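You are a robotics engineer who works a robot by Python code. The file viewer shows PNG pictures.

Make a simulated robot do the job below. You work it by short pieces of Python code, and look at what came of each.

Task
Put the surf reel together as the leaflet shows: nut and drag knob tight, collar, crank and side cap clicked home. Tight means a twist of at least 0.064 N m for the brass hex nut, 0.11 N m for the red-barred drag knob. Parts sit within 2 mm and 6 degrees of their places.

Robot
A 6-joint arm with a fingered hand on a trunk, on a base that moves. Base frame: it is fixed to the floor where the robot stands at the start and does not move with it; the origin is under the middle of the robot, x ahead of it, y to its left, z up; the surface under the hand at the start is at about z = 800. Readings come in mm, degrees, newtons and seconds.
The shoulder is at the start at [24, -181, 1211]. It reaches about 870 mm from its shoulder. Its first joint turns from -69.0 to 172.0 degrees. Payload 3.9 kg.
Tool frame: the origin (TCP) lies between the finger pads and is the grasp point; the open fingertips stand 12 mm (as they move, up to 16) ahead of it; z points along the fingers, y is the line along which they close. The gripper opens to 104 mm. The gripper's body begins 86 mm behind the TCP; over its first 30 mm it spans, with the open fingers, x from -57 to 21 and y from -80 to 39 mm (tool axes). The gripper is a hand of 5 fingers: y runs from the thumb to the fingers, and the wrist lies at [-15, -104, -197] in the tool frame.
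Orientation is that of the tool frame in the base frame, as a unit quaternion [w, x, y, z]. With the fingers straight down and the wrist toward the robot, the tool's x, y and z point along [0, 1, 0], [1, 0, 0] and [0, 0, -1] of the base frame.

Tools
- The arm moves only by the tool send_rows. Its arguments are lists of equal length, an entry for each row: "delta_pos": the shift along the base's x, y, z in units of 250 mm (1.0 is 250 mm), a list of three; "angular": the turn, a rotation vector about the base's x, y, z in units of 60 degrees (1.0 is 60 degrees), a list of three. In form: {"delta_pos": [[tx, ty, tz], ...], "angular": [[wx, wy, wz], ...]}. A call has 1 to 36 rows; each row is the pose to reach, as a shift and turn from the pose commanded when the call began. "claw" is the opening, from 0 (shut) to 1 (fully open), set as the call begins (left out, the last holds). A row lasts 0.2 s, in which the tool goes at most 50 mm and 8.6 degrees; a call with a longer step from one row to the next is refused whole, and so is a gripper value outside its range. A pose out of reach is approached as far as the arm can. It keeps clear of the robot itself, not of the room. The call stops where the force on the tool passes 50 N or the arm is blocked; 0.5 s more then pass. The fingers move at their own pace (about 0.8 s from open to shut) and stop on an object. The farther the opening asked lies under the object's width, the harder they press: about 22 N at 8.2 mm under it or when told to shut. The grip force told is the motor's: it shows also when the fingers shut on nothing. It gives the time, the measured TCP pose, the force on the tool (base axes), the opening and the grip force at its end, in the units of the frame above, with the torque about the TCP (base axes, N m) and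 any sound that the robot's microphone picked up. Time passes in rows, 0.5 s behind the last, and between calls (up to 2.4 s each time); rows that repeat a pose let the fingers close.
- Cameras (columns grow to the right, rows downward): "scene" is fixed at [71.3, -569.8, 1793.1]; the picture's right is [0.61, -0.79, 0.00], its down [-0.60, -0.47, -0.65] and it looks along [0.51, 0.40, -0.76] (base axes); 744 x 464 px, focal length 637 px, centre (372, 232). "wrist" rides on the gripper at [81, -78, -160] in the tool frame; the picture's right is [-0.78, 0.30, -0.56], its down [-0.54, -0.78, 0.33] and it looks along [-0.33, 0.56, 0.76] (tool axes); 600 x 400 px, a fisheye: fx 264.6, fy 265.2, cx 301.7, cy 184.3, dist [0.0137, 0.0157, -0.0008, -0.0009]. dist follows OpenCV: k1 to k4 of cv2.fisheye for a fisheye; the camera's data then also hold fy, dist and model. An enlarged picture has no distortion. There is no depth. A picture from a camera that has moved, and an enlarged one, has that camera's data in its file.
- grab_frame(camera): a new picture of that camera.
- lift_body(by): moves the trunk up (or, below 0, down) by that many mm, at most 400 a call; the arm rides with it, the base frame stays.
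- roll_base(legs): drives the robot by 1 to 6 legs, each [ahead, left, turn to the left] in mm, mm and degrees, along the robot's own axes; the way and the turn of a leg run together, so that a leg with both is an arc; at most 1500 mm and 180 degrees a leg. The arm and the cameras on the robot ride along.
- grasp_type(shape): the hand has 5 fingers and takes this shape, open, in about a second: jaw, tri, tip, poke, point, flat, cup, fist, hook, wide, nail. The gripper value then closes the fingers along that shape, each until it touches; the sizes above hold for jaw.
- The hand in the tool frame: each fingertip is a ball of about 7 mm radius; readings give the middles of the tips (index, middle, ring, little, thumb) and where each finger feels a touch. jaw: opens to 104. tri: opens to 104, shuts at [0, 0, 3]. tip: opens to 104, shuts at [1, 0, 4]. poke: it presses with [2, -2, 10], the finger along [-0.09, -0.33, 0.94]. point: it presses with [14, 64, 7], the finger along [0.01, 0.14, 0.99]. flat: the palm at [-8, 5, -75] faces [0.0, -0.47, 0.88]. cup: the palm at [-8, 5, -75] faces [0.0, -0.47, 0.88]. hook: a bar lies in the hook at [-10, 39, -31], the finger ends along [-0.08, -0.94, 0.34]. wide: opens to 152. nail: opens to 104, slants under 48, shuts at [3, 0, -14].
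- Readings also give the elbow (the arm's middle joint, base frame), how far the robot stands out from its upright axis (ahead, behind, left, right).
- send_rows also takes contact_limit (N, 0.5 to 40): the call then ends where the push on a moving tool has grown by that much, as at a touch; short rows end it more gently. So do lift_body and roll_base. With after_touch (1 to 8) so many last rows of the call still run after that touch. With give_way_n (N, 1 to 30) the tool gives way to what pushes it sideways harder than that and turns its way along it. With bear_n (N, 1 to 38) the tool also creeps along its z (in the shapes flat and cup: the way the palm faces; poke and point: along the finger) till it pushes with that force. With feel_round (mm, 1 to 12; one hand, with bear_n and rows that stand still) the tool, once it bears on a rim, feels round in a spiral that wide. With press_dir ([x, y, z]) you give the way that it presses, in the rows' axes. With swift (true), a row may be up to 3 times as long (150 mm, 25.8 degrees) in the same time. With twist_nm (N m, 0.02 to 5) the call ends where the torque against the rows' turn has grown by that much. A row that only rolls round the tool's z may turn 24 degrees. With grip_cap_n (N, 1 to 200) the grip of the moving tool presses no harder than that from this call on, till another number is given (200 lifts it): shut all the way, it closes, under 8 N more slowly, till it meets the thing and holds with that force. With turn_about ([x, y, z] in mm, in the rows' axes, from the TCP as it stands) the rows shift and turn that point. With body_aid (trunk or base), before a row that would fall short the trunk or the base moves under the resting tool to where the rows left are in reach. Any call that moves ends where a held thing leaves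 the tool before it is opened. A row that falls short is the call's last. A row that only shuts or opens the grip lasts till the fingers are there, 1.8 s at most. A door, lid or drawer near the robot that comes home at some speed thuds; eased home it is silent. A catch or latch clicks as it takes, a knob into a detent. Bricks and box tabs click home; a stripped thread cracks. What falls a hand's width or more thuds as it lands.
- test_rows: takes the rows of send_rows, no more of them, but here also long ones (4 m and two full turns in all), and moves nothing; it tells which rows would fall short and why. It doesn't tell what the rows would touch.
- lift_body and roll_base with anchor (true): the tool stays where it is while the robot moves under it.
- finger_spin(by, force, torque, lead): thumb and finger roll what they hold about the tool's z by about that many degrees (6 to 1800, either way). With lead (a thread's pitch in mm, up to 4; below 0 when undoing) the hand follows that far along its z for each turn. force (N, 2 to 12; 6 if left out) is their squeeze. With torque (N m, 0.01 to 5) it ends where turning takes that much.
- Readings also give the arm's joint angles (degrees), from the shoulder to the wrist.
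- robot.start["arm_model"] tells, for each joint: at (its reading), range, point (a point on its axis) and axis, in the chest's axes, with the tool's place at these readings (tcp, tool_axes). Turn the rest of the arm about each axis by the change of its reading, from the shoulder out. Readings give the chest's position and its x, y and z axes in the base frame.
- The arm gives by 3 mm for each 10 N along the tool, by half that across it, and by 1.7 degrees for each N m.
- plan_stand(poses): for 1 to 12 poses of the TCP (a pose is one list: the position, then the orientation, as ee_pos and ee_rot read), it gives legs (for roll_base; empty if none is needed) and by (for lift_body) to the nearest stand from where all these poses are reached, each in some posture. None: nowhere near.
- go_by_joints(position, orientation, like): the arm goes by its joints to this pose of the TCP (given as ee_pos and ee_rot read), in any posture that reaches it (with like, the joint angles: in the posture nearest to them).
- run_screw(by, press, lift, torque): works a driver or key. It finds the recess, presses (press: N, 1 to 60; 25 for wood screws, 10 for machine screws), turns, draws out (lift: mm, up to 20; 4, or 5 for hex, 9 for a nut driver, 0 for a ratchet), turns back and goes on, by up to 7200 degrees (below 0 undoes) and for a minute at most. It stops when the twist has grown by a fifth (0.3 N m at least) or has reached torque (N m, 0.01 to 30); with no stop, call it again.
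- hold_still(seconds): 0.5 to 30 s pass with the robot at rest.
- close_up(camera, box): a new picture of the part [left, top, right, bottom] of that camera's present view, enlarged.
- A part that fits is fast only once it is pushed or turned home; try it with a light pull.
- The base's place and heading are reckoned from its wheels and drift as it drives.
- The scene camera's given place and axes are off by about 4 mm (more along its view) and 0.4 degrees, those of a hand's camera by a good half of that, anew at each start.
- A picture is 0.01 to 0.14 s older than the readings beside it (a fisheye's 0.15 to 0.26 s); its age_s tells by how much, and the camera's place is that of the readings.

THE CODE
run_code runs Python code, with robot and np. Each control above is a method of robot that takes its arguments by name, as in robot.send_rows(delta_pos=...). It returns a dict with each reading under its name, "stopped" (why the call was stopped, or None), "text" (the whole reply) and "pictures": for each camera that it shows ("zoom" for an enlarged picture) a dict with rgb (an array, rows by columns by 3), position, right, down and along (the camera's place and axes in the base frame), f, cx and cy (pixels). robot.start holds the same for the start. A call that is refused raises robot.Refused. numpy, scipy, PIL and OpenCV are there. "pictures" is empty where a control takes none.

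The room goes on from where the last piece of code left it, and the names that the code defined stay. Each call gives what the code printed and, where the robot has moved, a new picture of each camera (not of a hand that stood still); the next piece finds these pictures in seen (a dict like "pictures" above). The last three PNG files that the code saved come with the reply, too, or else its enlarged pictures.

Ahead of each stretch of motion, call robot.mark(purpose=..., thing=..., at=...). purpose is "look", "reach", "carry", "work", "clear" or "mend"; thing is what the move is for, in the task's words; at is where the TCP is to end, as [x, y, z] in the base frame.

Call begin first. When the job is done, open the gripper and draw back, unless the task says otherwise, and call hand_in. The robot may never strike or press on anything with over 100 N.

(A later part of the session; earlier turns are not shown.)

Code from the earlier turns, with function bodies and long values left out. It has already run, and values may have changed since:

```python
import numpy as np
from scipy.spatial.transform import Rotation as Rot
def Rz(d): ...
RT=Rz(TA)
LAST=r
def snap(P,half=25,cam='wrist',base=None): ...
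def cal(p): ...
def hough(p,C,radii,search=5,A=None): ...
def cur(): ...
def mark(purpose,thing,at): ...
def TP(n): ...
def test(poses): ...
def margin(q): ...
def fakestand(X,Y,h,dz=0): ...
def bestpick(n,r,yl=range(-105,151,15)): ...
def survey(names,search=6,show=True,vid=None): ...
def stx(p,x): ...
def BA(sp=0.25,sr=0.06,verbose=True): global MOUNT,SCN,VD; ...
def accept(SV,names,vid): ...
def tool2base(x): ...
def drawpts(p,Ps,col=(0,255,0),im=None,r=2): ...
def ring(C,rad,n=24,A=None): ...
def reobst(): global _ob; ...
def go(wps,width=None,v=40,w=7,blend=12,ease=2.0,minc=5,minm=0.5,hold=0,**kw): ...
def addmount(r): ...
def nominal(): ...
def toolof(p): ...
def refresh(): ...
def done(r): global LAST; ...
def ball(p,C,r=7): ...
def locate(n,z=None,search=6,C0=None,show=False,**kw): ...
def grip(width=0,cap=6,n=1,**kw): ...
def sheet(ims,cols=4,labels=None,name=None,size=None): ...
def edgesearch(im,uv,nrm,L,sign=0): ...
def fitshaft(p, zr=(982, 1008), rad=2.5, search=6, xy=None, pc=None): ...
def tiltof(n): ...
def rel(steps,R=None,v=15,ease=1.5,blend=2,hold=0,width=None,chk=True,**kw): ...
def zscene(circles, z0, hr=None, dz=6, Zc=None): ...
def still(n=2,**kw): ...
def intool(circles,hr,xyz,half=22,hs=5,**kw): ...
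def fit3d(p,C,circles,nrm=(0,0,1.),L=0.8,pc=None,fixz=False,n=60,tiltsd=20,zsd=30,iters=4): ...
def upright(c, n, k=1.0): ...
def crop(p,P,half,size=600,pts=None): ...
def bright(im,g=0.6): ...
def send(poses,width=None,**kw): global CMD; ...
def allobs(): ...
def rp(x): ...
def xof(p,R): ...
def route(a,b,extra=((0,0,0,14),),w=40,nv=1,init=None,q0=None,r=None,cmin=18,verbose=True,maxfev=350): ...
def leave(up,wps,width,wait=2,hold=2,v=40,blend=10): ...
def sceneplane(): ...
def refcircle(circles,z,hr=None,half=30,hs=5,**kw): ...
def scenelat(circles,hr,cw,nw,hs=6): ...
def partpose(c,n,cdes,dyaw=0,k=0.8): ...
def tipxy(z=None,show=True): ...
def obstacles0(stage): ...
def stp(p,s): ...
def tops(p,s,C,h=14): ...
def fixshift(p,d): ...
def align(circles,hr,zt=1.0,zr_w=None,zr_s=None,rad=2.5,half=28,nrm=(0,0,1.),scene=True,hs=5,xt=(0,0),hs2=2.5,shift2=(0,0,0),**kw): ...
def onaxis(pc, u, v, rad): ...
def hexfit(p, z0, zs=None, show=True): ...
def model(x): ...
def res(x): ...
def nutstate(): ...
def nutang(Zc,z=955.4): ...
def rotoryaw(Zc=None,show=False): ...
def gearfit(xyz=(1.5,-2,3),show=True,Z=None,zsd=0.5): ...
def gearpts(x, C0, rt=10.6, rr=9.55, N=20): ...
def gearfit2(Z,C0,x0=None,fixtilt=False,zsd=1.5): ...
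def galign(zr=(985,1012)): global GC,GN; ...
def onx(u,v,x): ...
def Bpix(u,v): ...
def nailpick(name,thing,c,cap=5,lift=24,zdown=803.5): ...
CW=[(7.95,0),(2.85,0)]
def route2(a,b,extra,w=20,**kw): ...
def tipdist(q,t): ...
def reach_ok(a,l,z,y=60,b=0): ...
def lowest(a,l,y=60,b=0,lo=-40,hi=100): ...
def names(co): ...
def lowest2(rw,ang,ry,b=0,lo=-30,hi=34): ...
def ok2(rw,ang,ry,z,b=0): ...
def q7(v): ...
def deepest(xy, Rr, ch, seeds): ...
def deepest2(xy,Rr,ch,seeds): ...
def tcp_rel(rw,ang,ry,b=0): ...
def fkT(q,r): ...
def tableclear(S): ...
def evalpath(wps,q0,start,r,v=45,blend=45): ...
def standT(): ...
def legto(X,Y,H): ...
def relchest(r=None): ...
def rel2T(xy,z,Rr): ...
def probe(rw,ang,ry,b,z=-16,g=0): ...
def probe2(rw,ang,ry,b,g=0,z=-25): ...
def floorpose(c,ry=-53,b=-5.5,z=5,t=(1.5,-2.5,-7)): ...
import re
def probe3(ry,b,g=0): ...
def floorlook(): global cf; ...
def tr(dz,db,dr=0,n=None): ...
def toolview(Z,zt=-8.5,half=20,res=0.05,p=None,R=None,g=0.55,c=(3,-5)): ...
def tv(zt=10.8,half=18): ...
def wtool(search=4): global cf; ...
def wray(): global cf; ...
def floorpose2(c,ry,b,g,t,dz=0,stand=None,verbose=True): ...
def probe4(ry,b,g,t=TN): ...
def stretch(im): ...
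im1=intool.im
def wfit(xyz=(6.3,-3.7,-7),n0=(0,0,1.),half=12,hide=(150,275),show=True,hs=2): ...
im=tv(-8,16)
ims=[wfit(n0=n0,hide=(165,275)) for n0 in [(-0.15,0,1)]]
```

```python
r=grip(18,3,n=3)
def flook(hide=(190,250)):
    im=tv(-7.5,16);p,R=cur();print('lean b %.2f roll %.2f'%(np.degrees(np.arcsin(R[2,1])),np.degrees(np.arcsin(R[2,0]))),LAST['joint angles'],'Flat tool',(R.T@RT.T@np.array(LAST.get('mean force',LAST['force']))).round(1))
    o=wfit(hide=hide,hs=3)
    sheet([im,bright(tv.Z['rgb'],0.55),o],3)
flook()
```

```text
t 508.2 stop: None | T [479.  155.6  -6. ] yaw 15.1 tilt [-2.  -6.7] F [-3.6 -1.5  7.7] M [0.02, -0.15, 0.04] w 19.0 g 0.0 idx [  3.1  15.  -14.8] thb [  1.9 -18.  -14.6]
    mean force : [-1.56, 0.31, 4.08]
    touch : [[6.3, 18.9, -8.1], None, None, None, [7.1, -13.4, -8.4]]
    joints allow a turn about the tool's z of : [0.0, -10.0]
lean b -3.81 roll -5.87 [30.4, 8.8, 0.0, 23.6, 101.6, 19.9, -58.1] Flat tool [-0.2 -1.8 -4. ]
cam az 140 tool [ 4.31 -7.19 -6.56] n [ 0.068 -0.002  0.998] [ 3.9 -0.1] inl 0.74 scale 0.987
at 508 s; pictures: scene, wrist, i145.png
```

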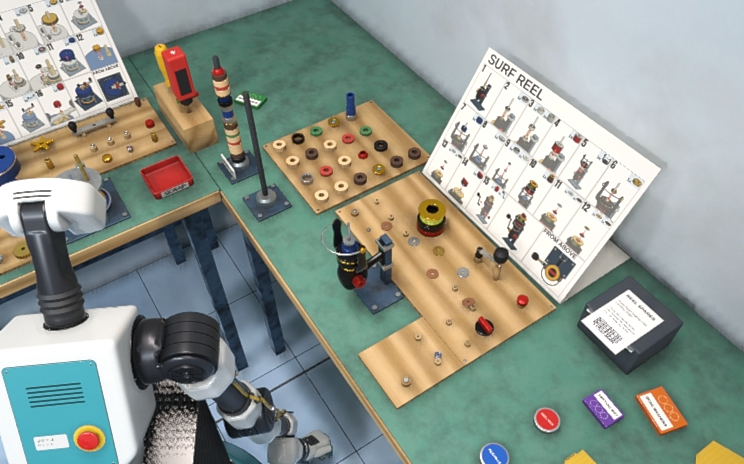

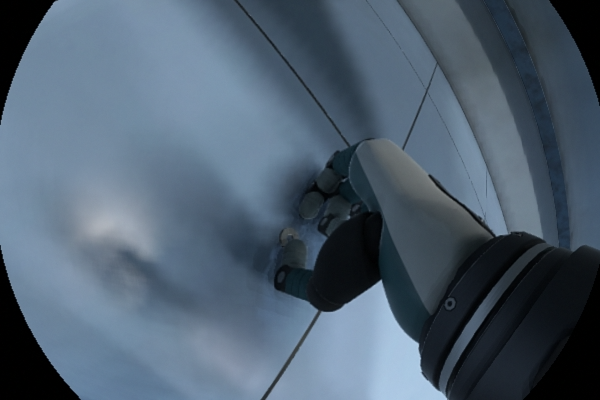

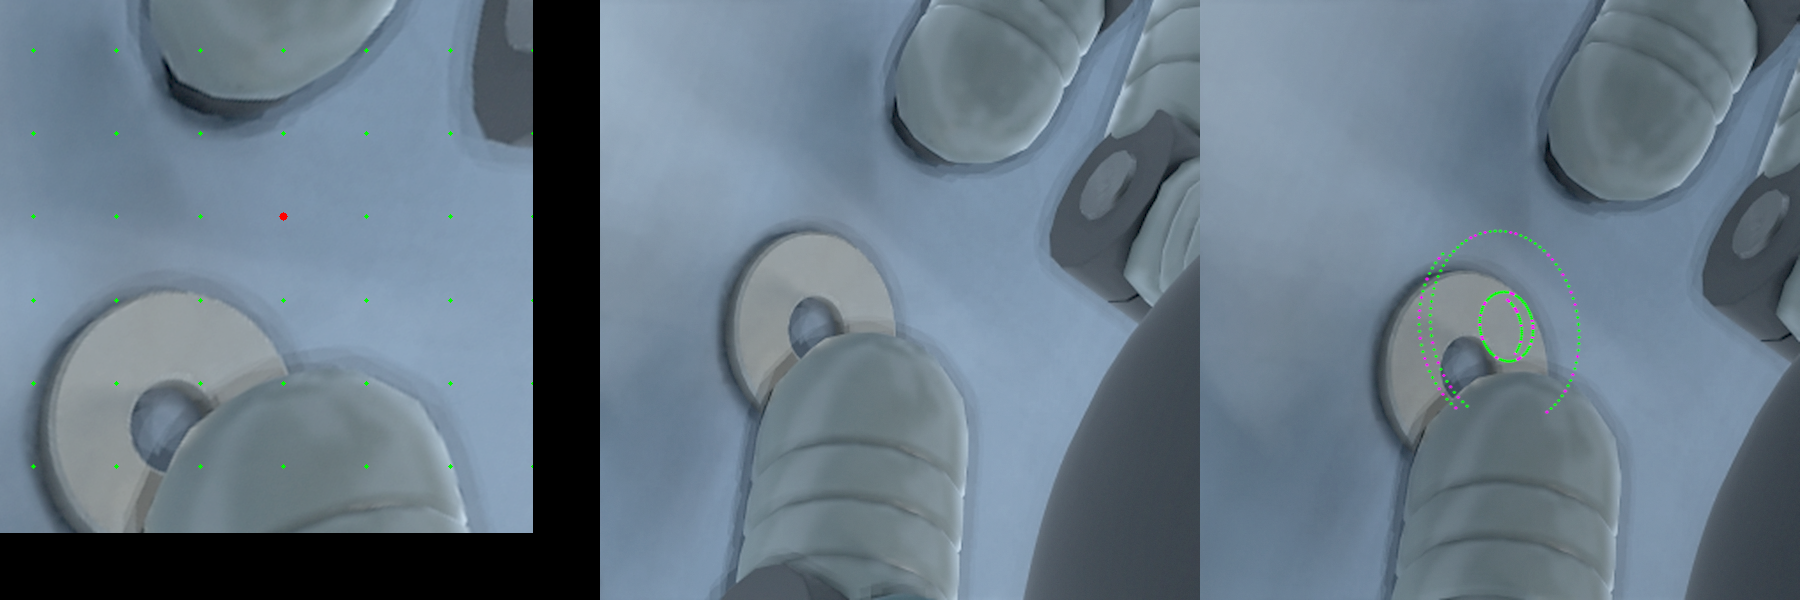

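```python
p,R=cur();PL,RL=p.copy(),R.copy()
ps=[(p+[0,0,2.5],R),(p+[0,0,5],R)];print(test(ps))
r=send(ps)
base=refresh();p,R=cur()
cf=locate('white',z=1.4,C0=p+R@[6,-12,-3],search=5);t=R.T@(cf-p);d=R.T@[0,0,1.];t2=t+d*(-7-t[2])/d[2];print(t,t2)
X,Y,H=standT();w=Rz(-H)@(p+R@[-15,-104,-197]-[X,Y,0]);print('wrist',w,np.hypot(*w[:2]))
sheet([bright(locate.p['rgb'],0.55)],1)
```

```text
every row is in reach
t 510.5 stop: None | T [474.3 154.2  -2.2] yaw 15.1 tilt [-1.9 -6.6] F [-1.9  0.5  4.4] M [0.02, -0.07, 0.04] w 19.3 g 0.1 idx [  2.3  19.7 -12. ] thb [  3.4 -16.9 -14.6]
    touch : [[6.3, 15.8, -3.5], None, None, None, None]
    joints allow a turn about the tool's z of : [0.0, -20.0]
    meas-CMD [-3.7 -1.3 -2.7] meas-target [-4.2 -2.5 -2. ]
white at [465.32 160.7    1.4 ] shift [3.53 0.86 0.  ] r 7.96 inl 0.79
[ 5.90084483 -8.36639332 -3.09734104] [ 5.49757961 -8.63099251 -7.        ]
wrist [ 201.85826922 -261.26270947  202.41693775] 330.1589983779472
at 510 s; pictures: scene, wrist, i146.png
```

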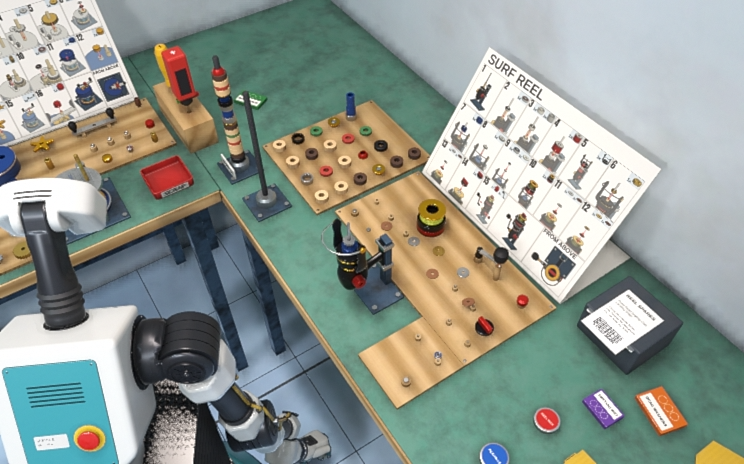

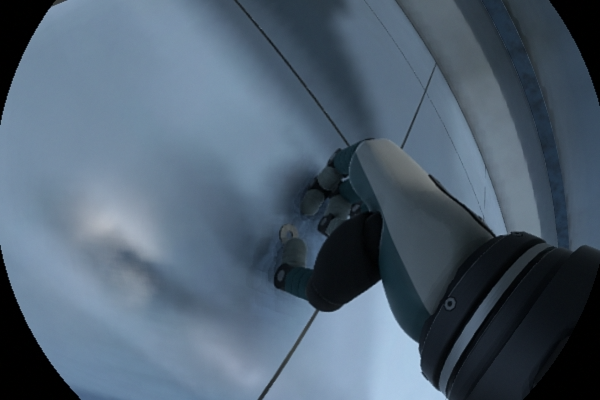

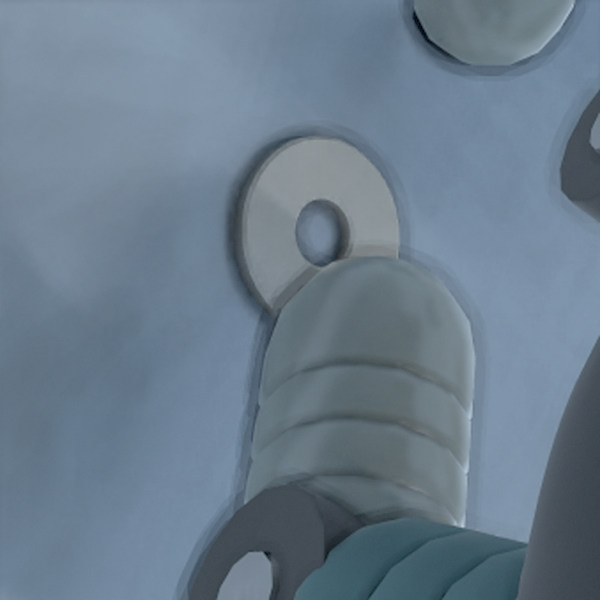

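```python
p,R=cur()
ps=[(p+[1,0.3,2.5],R),(p+[2,0.6,5],R)];print(test(ps))
r=send(ps,26)
base=refresh();p,R=cur()
cf=locate('white',z=1.4,C0=cf,search=5);print(R.T@(cf-p))
X,Y,H=standT()
TN2=np.array([5.8,-0.5,-6.2])
floorpose2(cf,15.1-H,-3.9,-6,TN2);w=floorpose2.w;rr=np.hypot(*w[:2]);leg=w[:2]/rr*(rr-335);print('leg',leg)
```

```text
every row is in reach
t 512.0 stop: None | T [478.2 154.3   3.9] yaw 15.2 tilt [-2.  -6.8] F [-0.2  0.3  0.3] M [0.01, -0.01, -0.03] w 26.1 g 0.2 idx [  2.5  19.8 -12.9] thb [  2.  -20.9 -14.9]
    joints allow a turn about the tool's z of : [30.0, -30.0]
    meas-CMD [-1.7 -1.7 -1.6] meas-target [ 1.4 -3.2  0.5]
white at [464.69 160.23   1.4 ] shift [-0.63 -0.47  0.  ] r 7.94 inl 0.94
[  8.79662927 -11.79613217   1.85802147]
wrist r 321.5 ang -52.3 z 199.2
leg [-8.22730451 10.66225664]
at 512 s; pictures: scene, wrist, 1585_zoom.png
```

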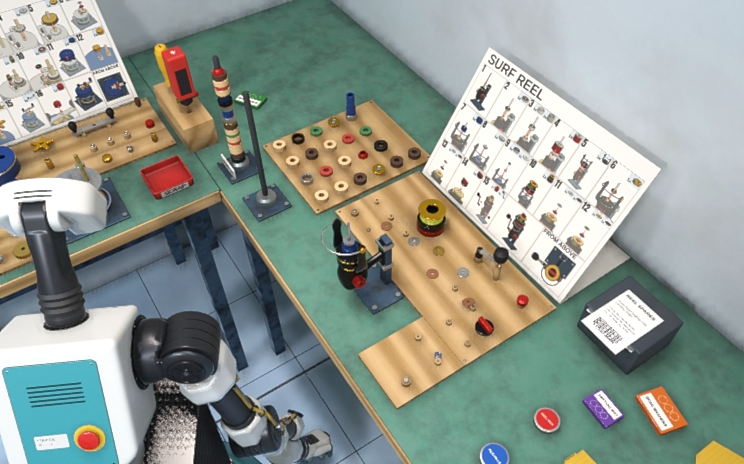

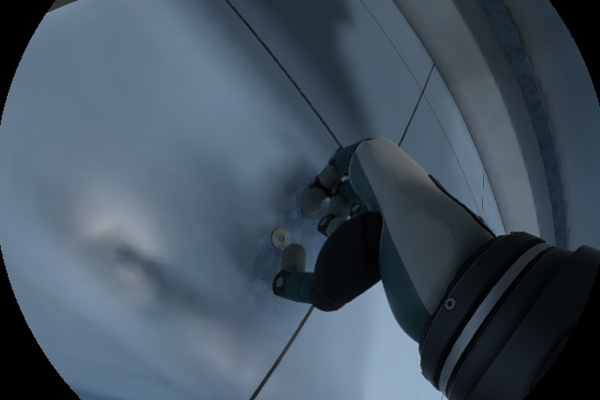

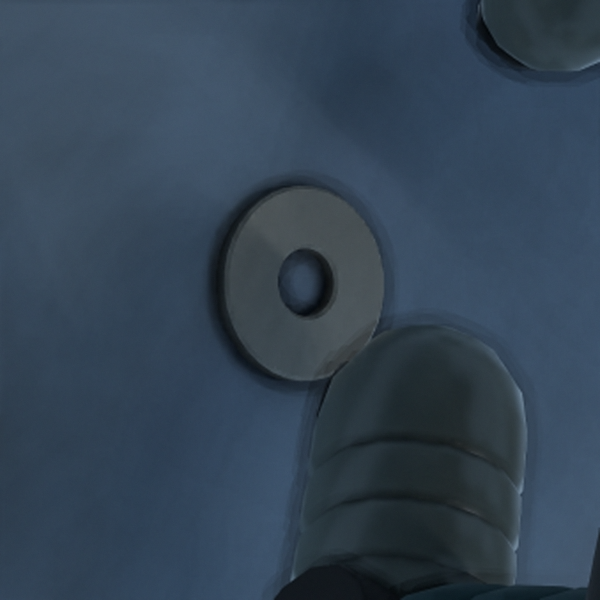

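```python
r=done(robot.roll_base(legs=[[-6.5,10.6,0]]))
print(standT());base=refresh()
cf=locate('white',z=1.4,C0=cf,search=6);p,R=cur();t=R.T@(cf-p);d=R.T@[0,0,1.];print(t,t+d*(-6.7-t[2])/d[2])
X,Y,H=standT();w=Rz(-H)@(p+R@[-15,-104,-197]-[X,Y,0]);print('wrist',w,np.hypot(*w[:2]))
sheet([bright(locate.p['rgb'],0.55)],1)
```

```text
t 513.0 stop: None | T [466.4 153.    2.8] yaw 15.2 tilt [-2.  -6.8] F [-0.4  1.1  0.4] M [0.01, 0.05, -0.02] w 26.1 g 0.0 idx [  2.5  19.8 -12.9] thb [  2.  -20.9 -14.9]
(np.float64(46.43783244626283), np.float64(72.48570698898381), 63.300000000000004)
white at [466.39 159.53   1.4 ] shift [ 1.7 -0.7  0. ] r 8.05 inl 1.00
[5.39490729 1.3710155  3.15185845] [ 4.35821793  0.70768059 -6.7       ]
wrist [ 205.88554308 -267.21823051  209.17765139] 337.3343142461559
at 513 s; pictures: scene, wrist, i147.png
```

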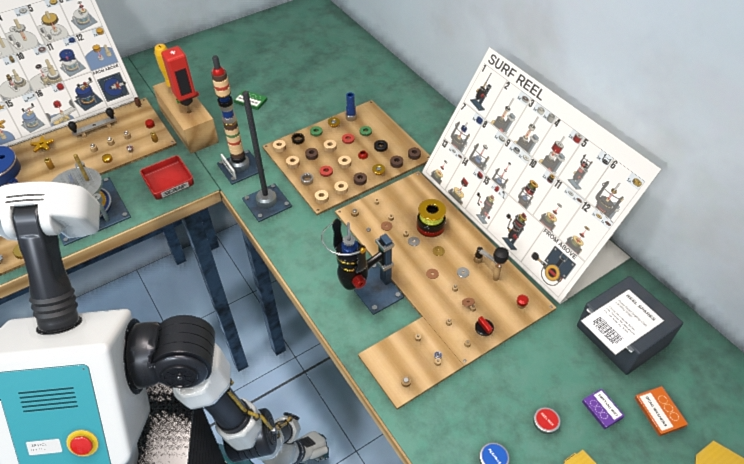

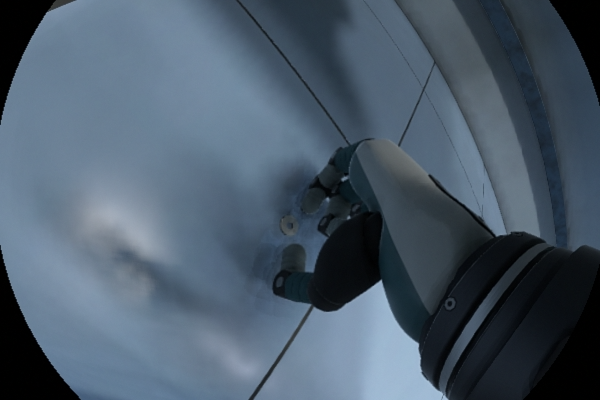

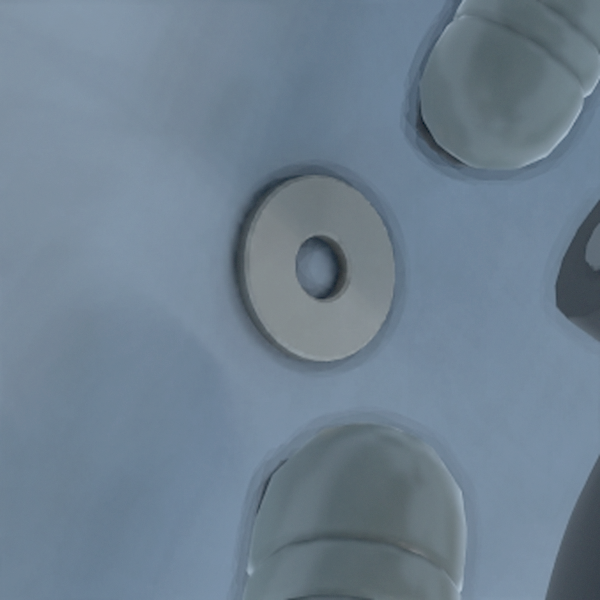

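```python
mark('mend','white washer',[466.5,153,-5])
p,R=cur()
ps=[(p+[0,0,-k],R) for k in (3,5.5,7)];print(test(ps))
r=send(ps)
r=still(4,bear_n=2)
def flook(hide=(190,250),xyz=None,fit=True):
    im=tv(-7.5,16);p,R=cur();print('lean b %.2f roll %.2f'%(np.degrees(np.arcsin(R[2,1])),np.degrees(np.arcsin(R[2,0]))),LAST['joint angles'],'F tool',(R.T@RT.T@np.array(LAST.get('mean force',LAST['force']))).round(1))
    ims=[im,bright(tv.Z['rgb'],0.55)]
    if fit: ims.append(wfit(xyz=xyz or (6,-2,-7),hide=hide,hs=4))
    sheet(ims,3)
flook()
```

```text
every row is in reach
t 513.8 stop: None | T [467.  152.7  -4.5] yaw 15.1 tilt [-2.  -6.7] F [ 0.4 -0.2  0.3] M [0.03, -0.04, 0.01] w 26.1 g 0.2 idx [  2.1  20.5 -13.9] thb [  2.  -20.9 -14.9]
    touch : [[6.2, 15.4, -6.0], None, None, None, None]
    joints allow a turn about the tool's z of : [10.0, -10.0]
    meas-CMD [-12.9  -3.3  -3. ] meas-target [ 0.4 -1.6 -2.7]
t 514.9 stop: None | T [465.3 154.1  -4.4] yaw 15.1 tilt [-1.9 -6.8] F [-0.4 -0.4  0.8] M [0.01, 0.01, -0.02] w 26.2 g 0.1 idx [  1.9  20.9 -14.6] thb [  2.  -20.9 -14.9]
    mean force : [-0.49, -0.65, 2.5]
    touch : [[6.2, 16.5, -6.5], None, None, None, None]
    joints allow a turn about the tool's z of : [10.0, -10.0]
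lean b -3.78 roll -5.97 [27.6, 9.5, 0.0, 28.9, 109.3, 20.3, -65.5] F tool [-0.9 -0.6 -2.4]
cam az 143 tool [ 6.12 -1.51 -7.04] n [0.002 0.007 1.   ] [0.1 0.4] inl 0.90 scale 0.994
at 515 s; pictures: scene, wrist, i148.png
```

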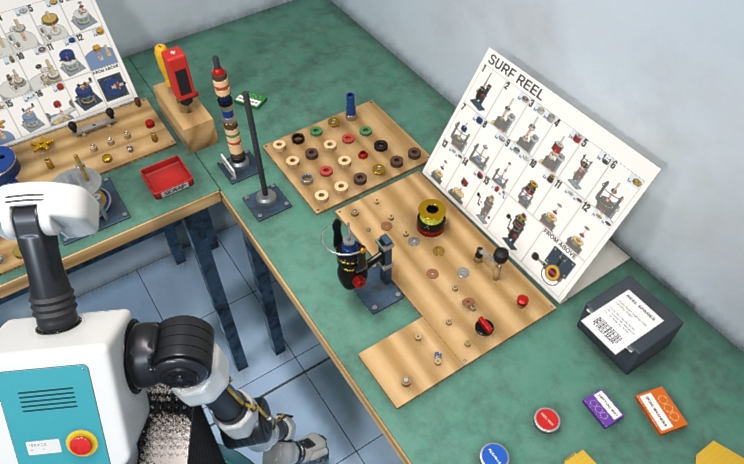

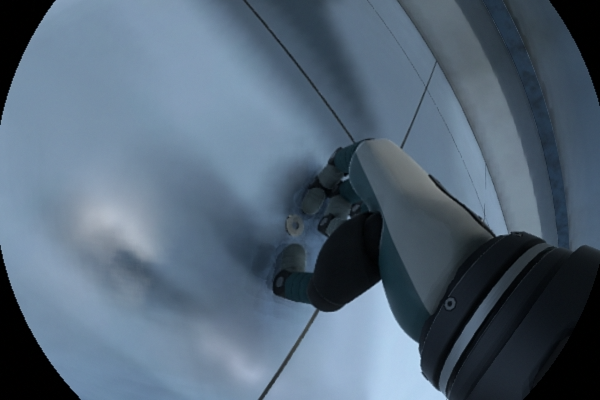

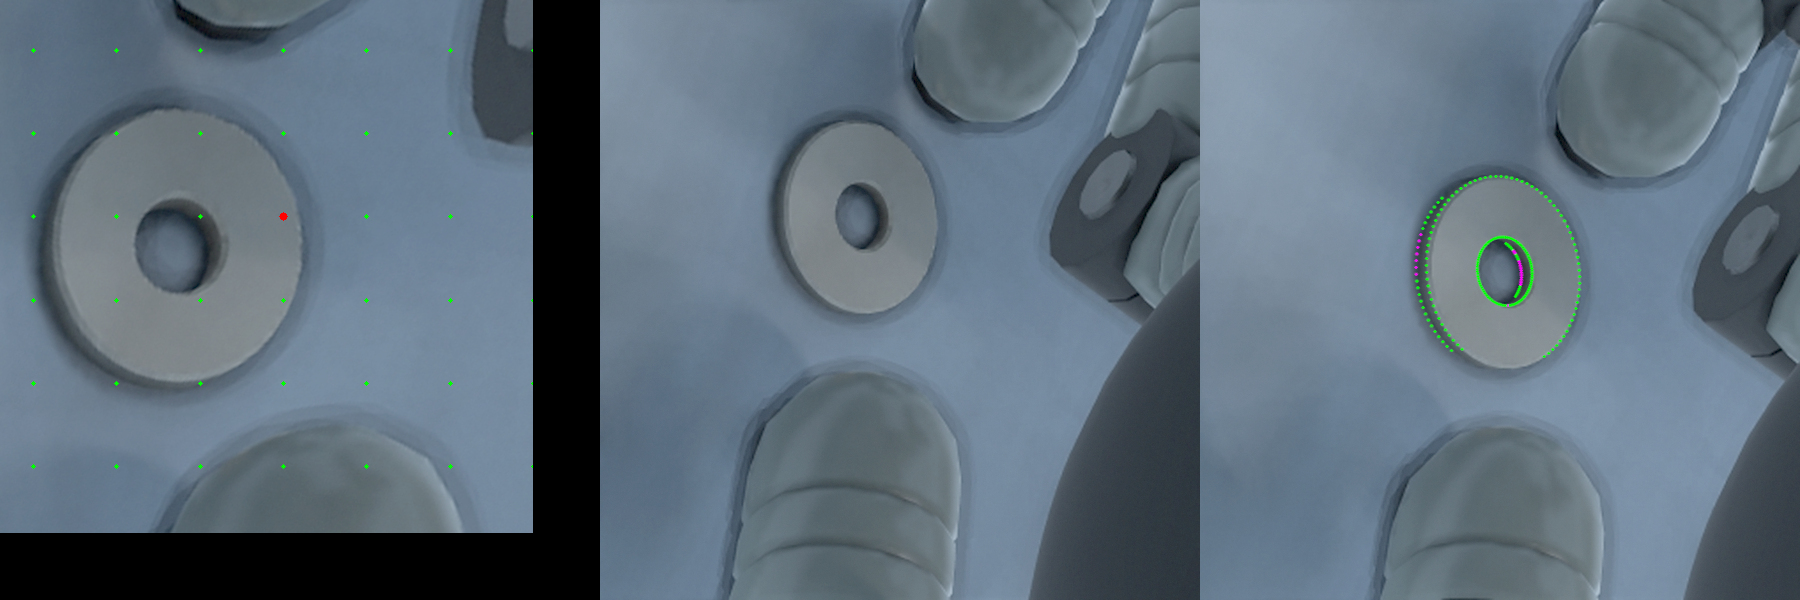

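```python
r=still(4,claw=15.0/104,grip_cap_n=3,bear_n=2)
flook()
```

```text
t 516.7 stop: None | T [468.3 151.6  -5. ] yaw 14.9 tilt [-1.8 -6.7] F [-0.3 -0.4  6.3] M [0.03, -0.1, -0.01] w 15.5 g 0.2 idx [  3.3  13.4 -14.2] thb [  3.2 -16.  -13.7]
    mean force : [-0.4, -0.79, 3.09]
    touch : [[6.0, 17.4, -7.3], None, None, None, None]
    joints allow a turn about the tool's z of : [0.0, -10.0]
lean b -3.57 roll -5.98 [30.4, 8.7, 0.0, 23.6, 101.2, 20.2, -57.6] F tool [-1.1 -0.5 -3. ]
cam az 143 tool [ 6.4  -2.52 -7.01] n [-0.003  0.003  1.   ] [-0.2  0.2] inl 0.85 scale 1.000
at 517 s; pictures: scene, wrist, i149.png
```

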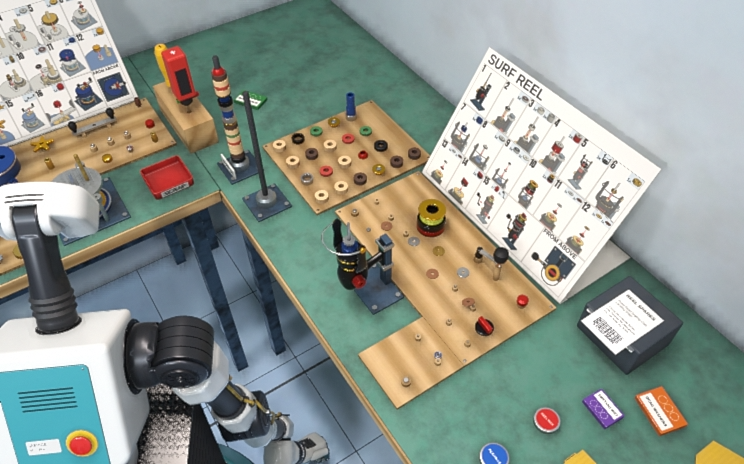

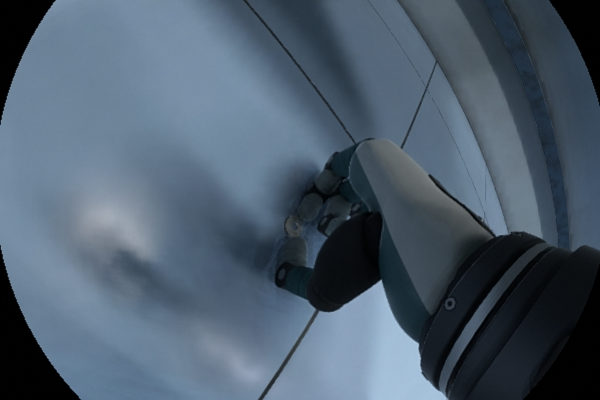

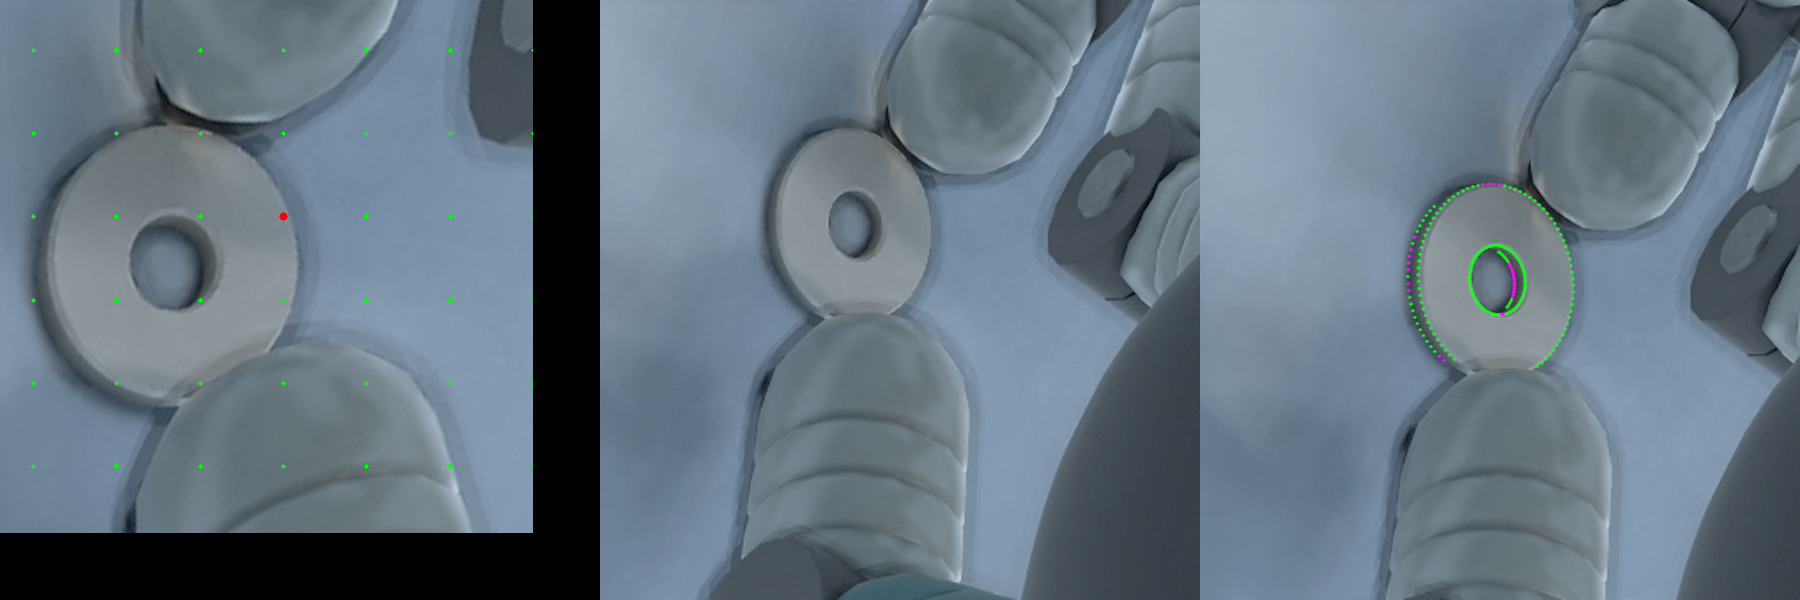

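```python
r=still(4,claw=13.4/104,grip_cap_n=3,bear_n=2)
flook(hide=(180,260),xyz=(6,-3,-7))
```

```text
t 517.7 stop: None | T [465.9 153.3  -5. ] yaw 15.2 tilt [-2.  -6.8] F [-0.1 -0.6  1.9] M [0.01, -0.06, -0.03] w 13.1 g 0.1 idx [  3.3  13.4 -14.2] thb [  3.2 -13.7 -15.2]
    mean force : [0.07, -0.51, 1.44]
    touch : [[6.4, 17.3, -6.9], None, None, None, None]
    joints allow a turn about the tool's z of : [0.0, -10.0]
lean b -3.86 roll -5.91 [30.3, 8.8, 0.0, 23.6, 101.9, 20.0, -58.3] F tool [-0.6  0.  -1.4]
cam az 142 tool [ 5.95 -2.92 -7.  ] n [-0.003 -0.001  1.   ] [-0.2 -0. ] inl 0.83 scale 0.994
at 518 s; pictures: scene, wrist, i150.png
```

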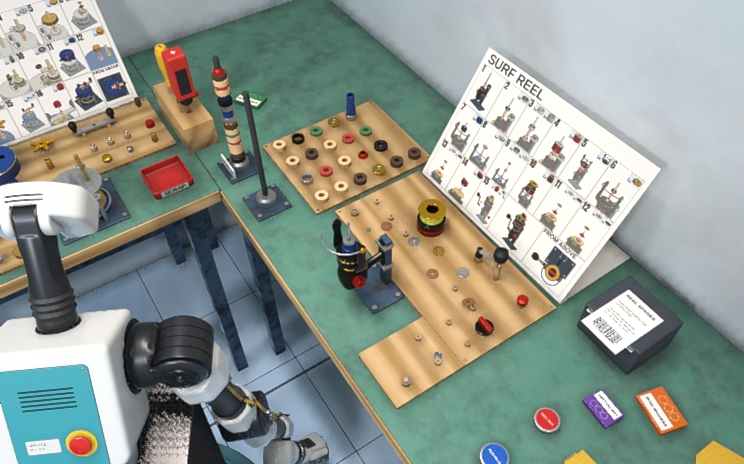

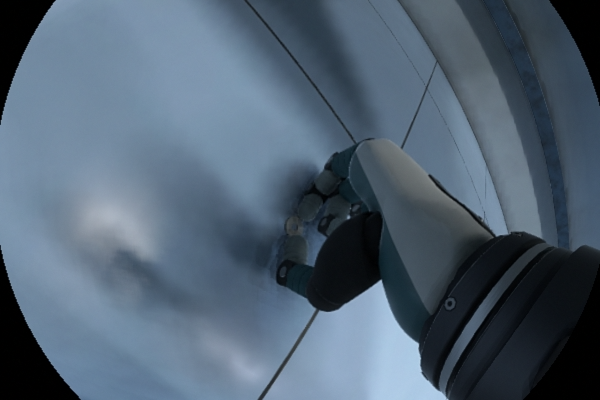

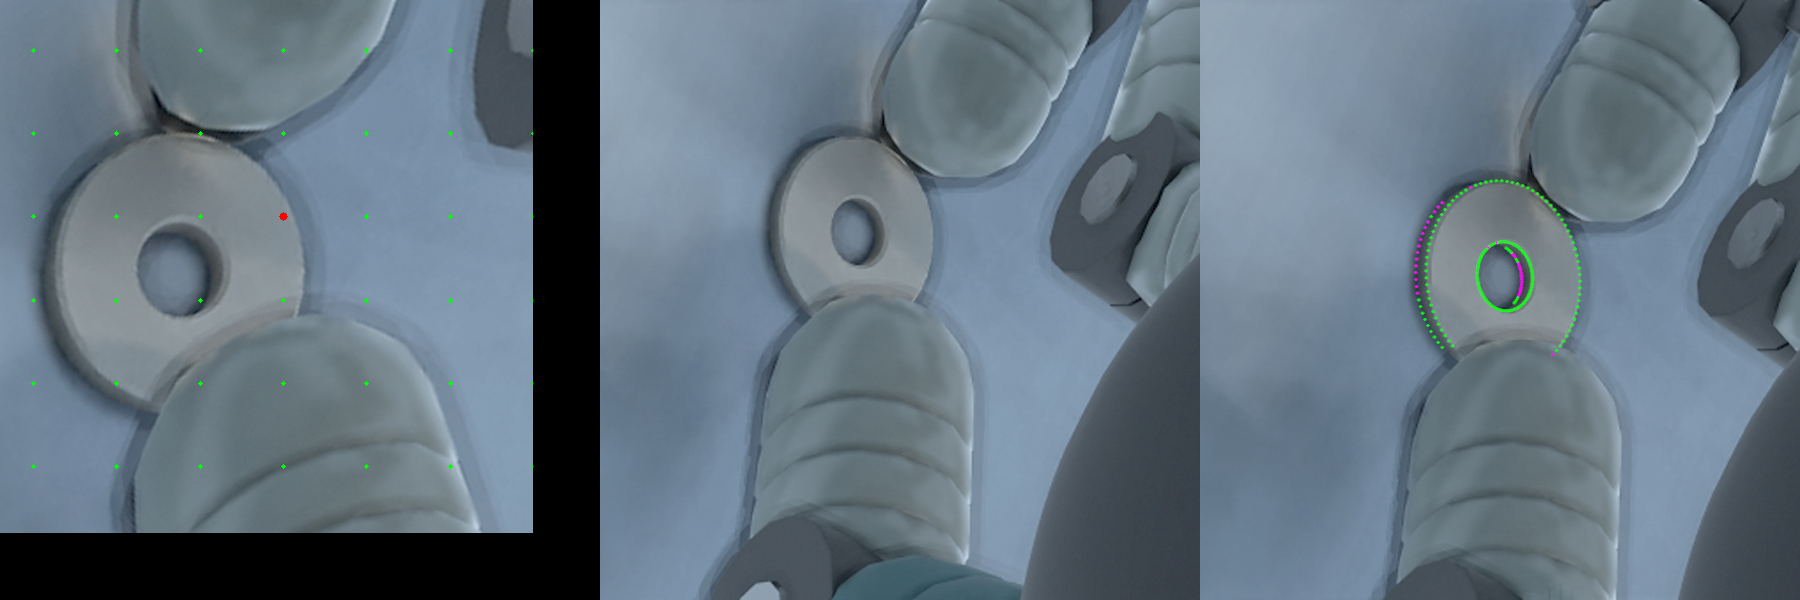

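```python
p,R=cur();ax=RT@R[:,0]*[1,1,0];ax/=np.linalg.norm(ax);out=RT@R[:,1]*[1,1,0];out/=np.linalg.norm(out)
def rowsd(dz,db,dr,n=1):
    k=np.arange(1,n+1)/n
    return dict(delta_pos=[((np.array([0,0,-dz])+out*dr)*x/250).tolist() for x in k],angular=[(ax*db*x/60).tolist() for x in k])
print(np.degrees(np.arcsin((Rot.from_rotvec(RT.T@ax*np.radians(1)).as_matrix()@R)[2,1])))
for db in (0,1,2):
  for dr in (-3,0,3):
    s=[]
    for dz in (6,10):
        tx=robot.test_rows(**rowsd(dz,db,dr,2))['text'].split('\n')[0];s.append(re.findall(r'row \d+: ([^;]*); short by ([\d.]+)',tx))
    print(db,dr,s)
```

```text
-4.860229804446268
0 -3 [[('the arm is stretched', '5.0')], [('the arm is stretched', '4.0')]]
0 0 [[('the arm is stretched', '5.0')], [('the arm is stretched', '4.0')]]
0 3 [[('the arm is stretched', '6.0')], [('the arm is stretched', '4.0')]]
1 -3 [[('the arm is stretched', '5.0')], [('the arm is stretched', '4.0')]]
1 0 [[('the arm is stretched', '5.0')], [('the arm is stretched', '4.0')]]
1 3 [[('the arm is stretched', '6.0')], [('the arm is stretched', '4.0')]]
2 -3 [[('the arm is stretched', '4.0')], [('the arm is stretched', '4.0')]]
2 0 [[('the arm is stretched', '5.0')], [('the arm is stretched', '4.0')]]
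2 3 [[('the arm is stretched', '5.0')], [('the arm is stretched', '4.0')]]
at 518 s; pictures: scene, wrist
```

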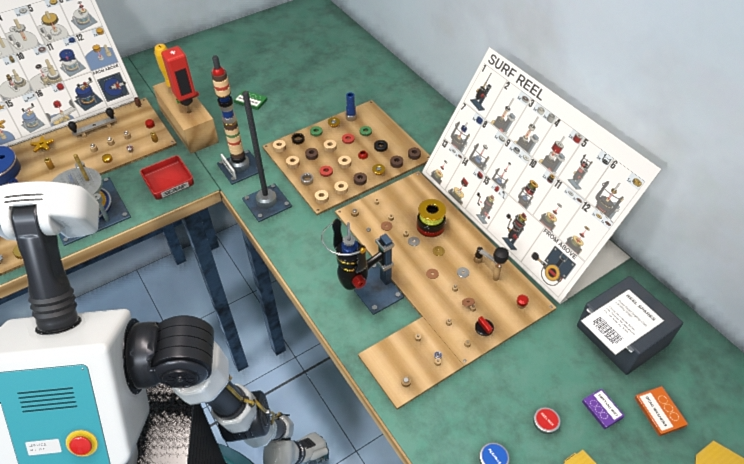

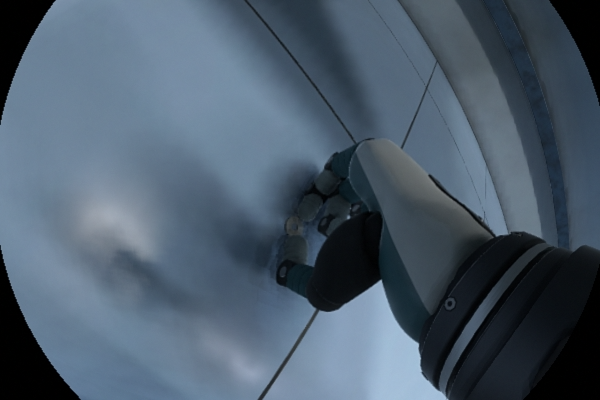

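```python
r=done(robot.send_rows(**rowsd(1.3,0.15,0,2)))
X,Y,H=standT();d=Rz(-H)@(RT.T@out)*2.6;print(d)
r=done(robot.roll_base(legs=[[float(d[0]),float(d[1]),0]]))
flook(hide=(170,270),xyz=(6,-4,-7))
```

```text
t 518.5 stop: None | T [466.6 153.9  -6.4] yaw 15.1 tilt [-1.9 -6.6] F [-1.2 -1.1  5.8] M [0.07, -0.09, 0.01] w 13.2 g 0.0 idx [  2.6  12.9 -14.7] thb [  2.7 -15.4 -14.5]
    touch : [[5.8, 17.0, -8.2], None, None, None, None]
    joints allow a turn about the tool's z of : [0.0, -10.0]
[ 1.72875944 -1.9420069   0.        ]
t 519.5 stop: None | T [468.  153.6  -6.1] yaw 15.1 tilt [-1.9 -6.6] F [-4.5 -1.   7.7] M [0.05, -0.18, 0.04] w 12.3 g 0.2 idx [  2.5  12.4 -14.9] thb [  3.7 -13.4 -15.4]
    touch : [[5.4, 16.3, -7.9], None, None, None, None]
lean b -3.75 roll -5.81 [31.0, 8.4, 0.0, 22.2, 98.9, 20.1, -55.3] F tool [-0.6 -5.1 -7.4]
cam az 142 tool [ 5.32 -4.77 -6.88] n [-0.003  0.008  1.   ] [-0.2  0.5] inl 0.73 scale 0.993
at 520 s; pictures: scene, wrist, i151.png
```

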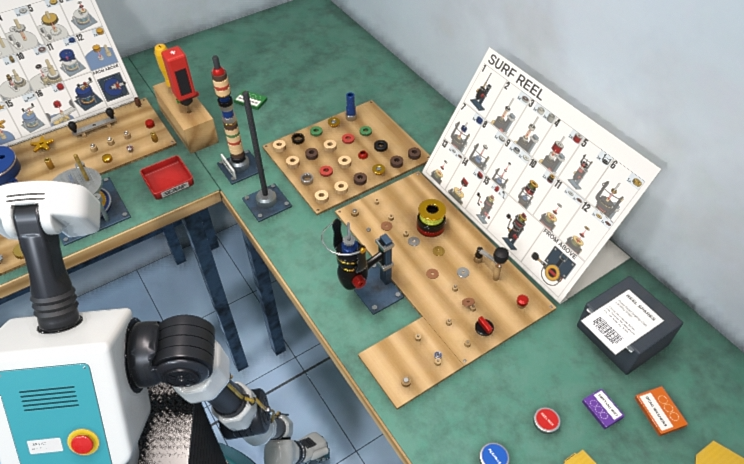

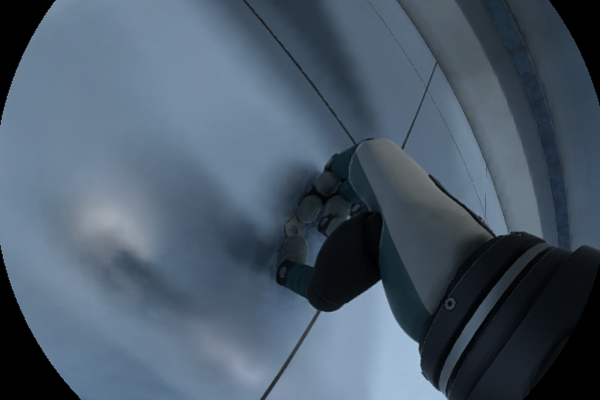

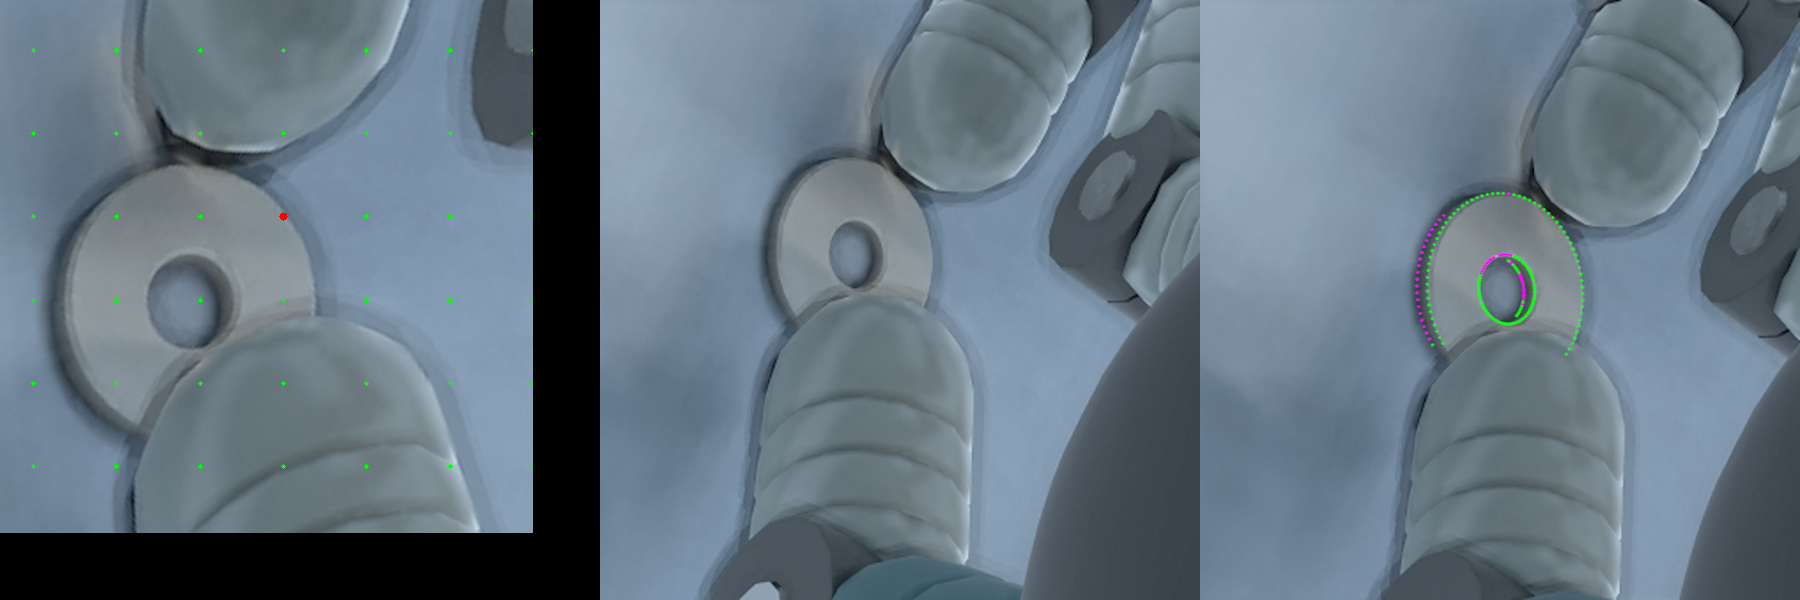

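```python
r=grip(10.2,3,n=3)
flook(hide=(165,275),xyz=(5.5,-4.5,-7))
```

```text
t 520.6 stop: None | T [469.1 154.2  -7.1] yaw 15.1 tilt [-1.7 -6.6] F [-1.6 -2.   5.7] M [0.01, -0.12, -0.02] w 10.8 g 0.1 idx [  3.3  11.  -15.5] thb [  3.7 -12.6 -14.7]
    mean force : [-1.89, -0.77, 5.82]
    touch : [[6.9, 14.0, -8.7], None, None, None, [3.9, -7.9, -7.4]]
    joints allow a turn about the tool's z of : [0.0, -10.0]
lean b -3.64 roll -5.74 [30.9, 8.5, 0.0, 22.4, 98.7, 20.1, -55.2] F tool [-1.5 -2.2 -5.6]
cam az 143 tool [ 7.42 -4.66 -7.18] n [-0.012  0.033  0.999] [-0.7  1.9] inl 0.80 scale 0.976
at 521 s; pictures: scene, wrist, i152.png
```

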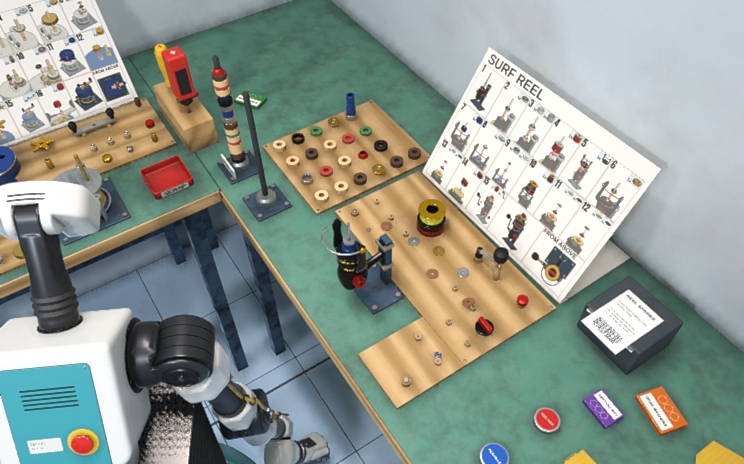

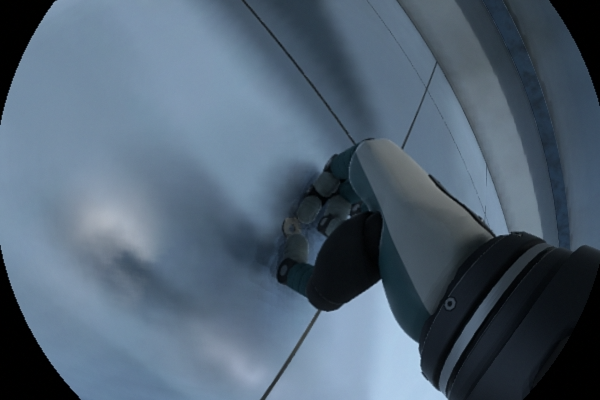

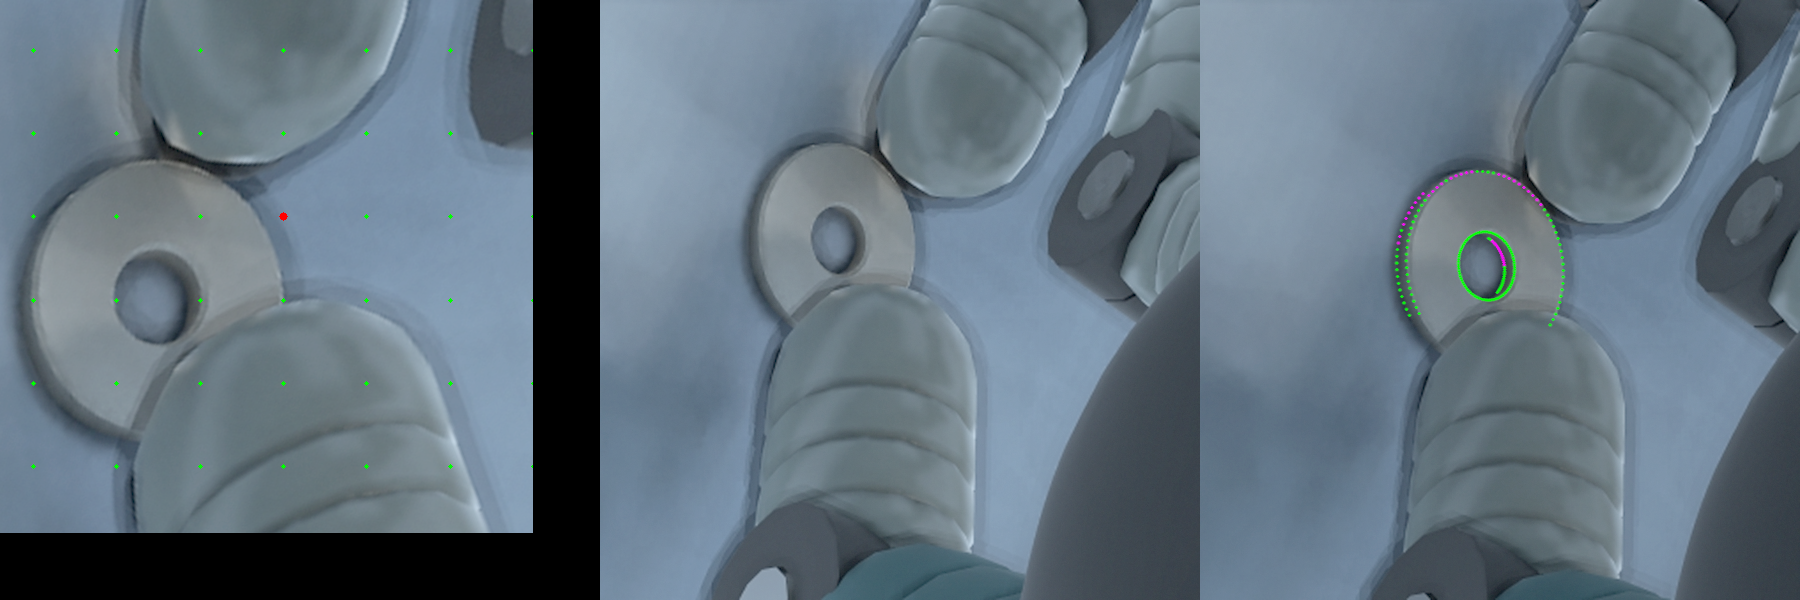

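```python
p,R=cur();wv=RT@R@np.array([-15,-104,-197.])
k=np.array([0.5,1.0,1.5,2.1,2.7,2.7])
rows=dict(delta_pos=[[0,0,0.15*x/250] for x in k],angular=[(-ax*x/60).tolist() for x in k])
print(robot.test_rows(**rows,turn_about=wv.tolist())['text'].split('\n')[0])
r=done(robot.send_rows(**rows,turn_about=wv.tolist()))
flook(hide=(165,275),xyz=(7.5,-4.5,-7))
```

```text
every row is in reach
t 522.2 stop: None | T [477.7 156.1  -2.3] yaw 15.2 tilt [ 0.6 -5.9] F [ 0.7  0.9 -0.1] M [0.03, 0.0, 0.02] w 12.1 g 0.1 idx [  2.8  12.7 -13.8] thb [  3.5 -13.  -16.4]
    joints allow a turn about the tool's z of : [0.0, -10.0]
lean b -1.08 roll -5.75 [29.4, 8.4, 0.0, 25.5, 97.4, 22.0, -54.2] F tool [0.7 0.9 0. ]
cam az 145 tool [ 9.87 -7.31 -7.19] n [0.024 0.113 0.993] [1.4 6.5] inl 0.63 scale 0.974
at 522 s; pictures: scene, wrist, i153.png
```

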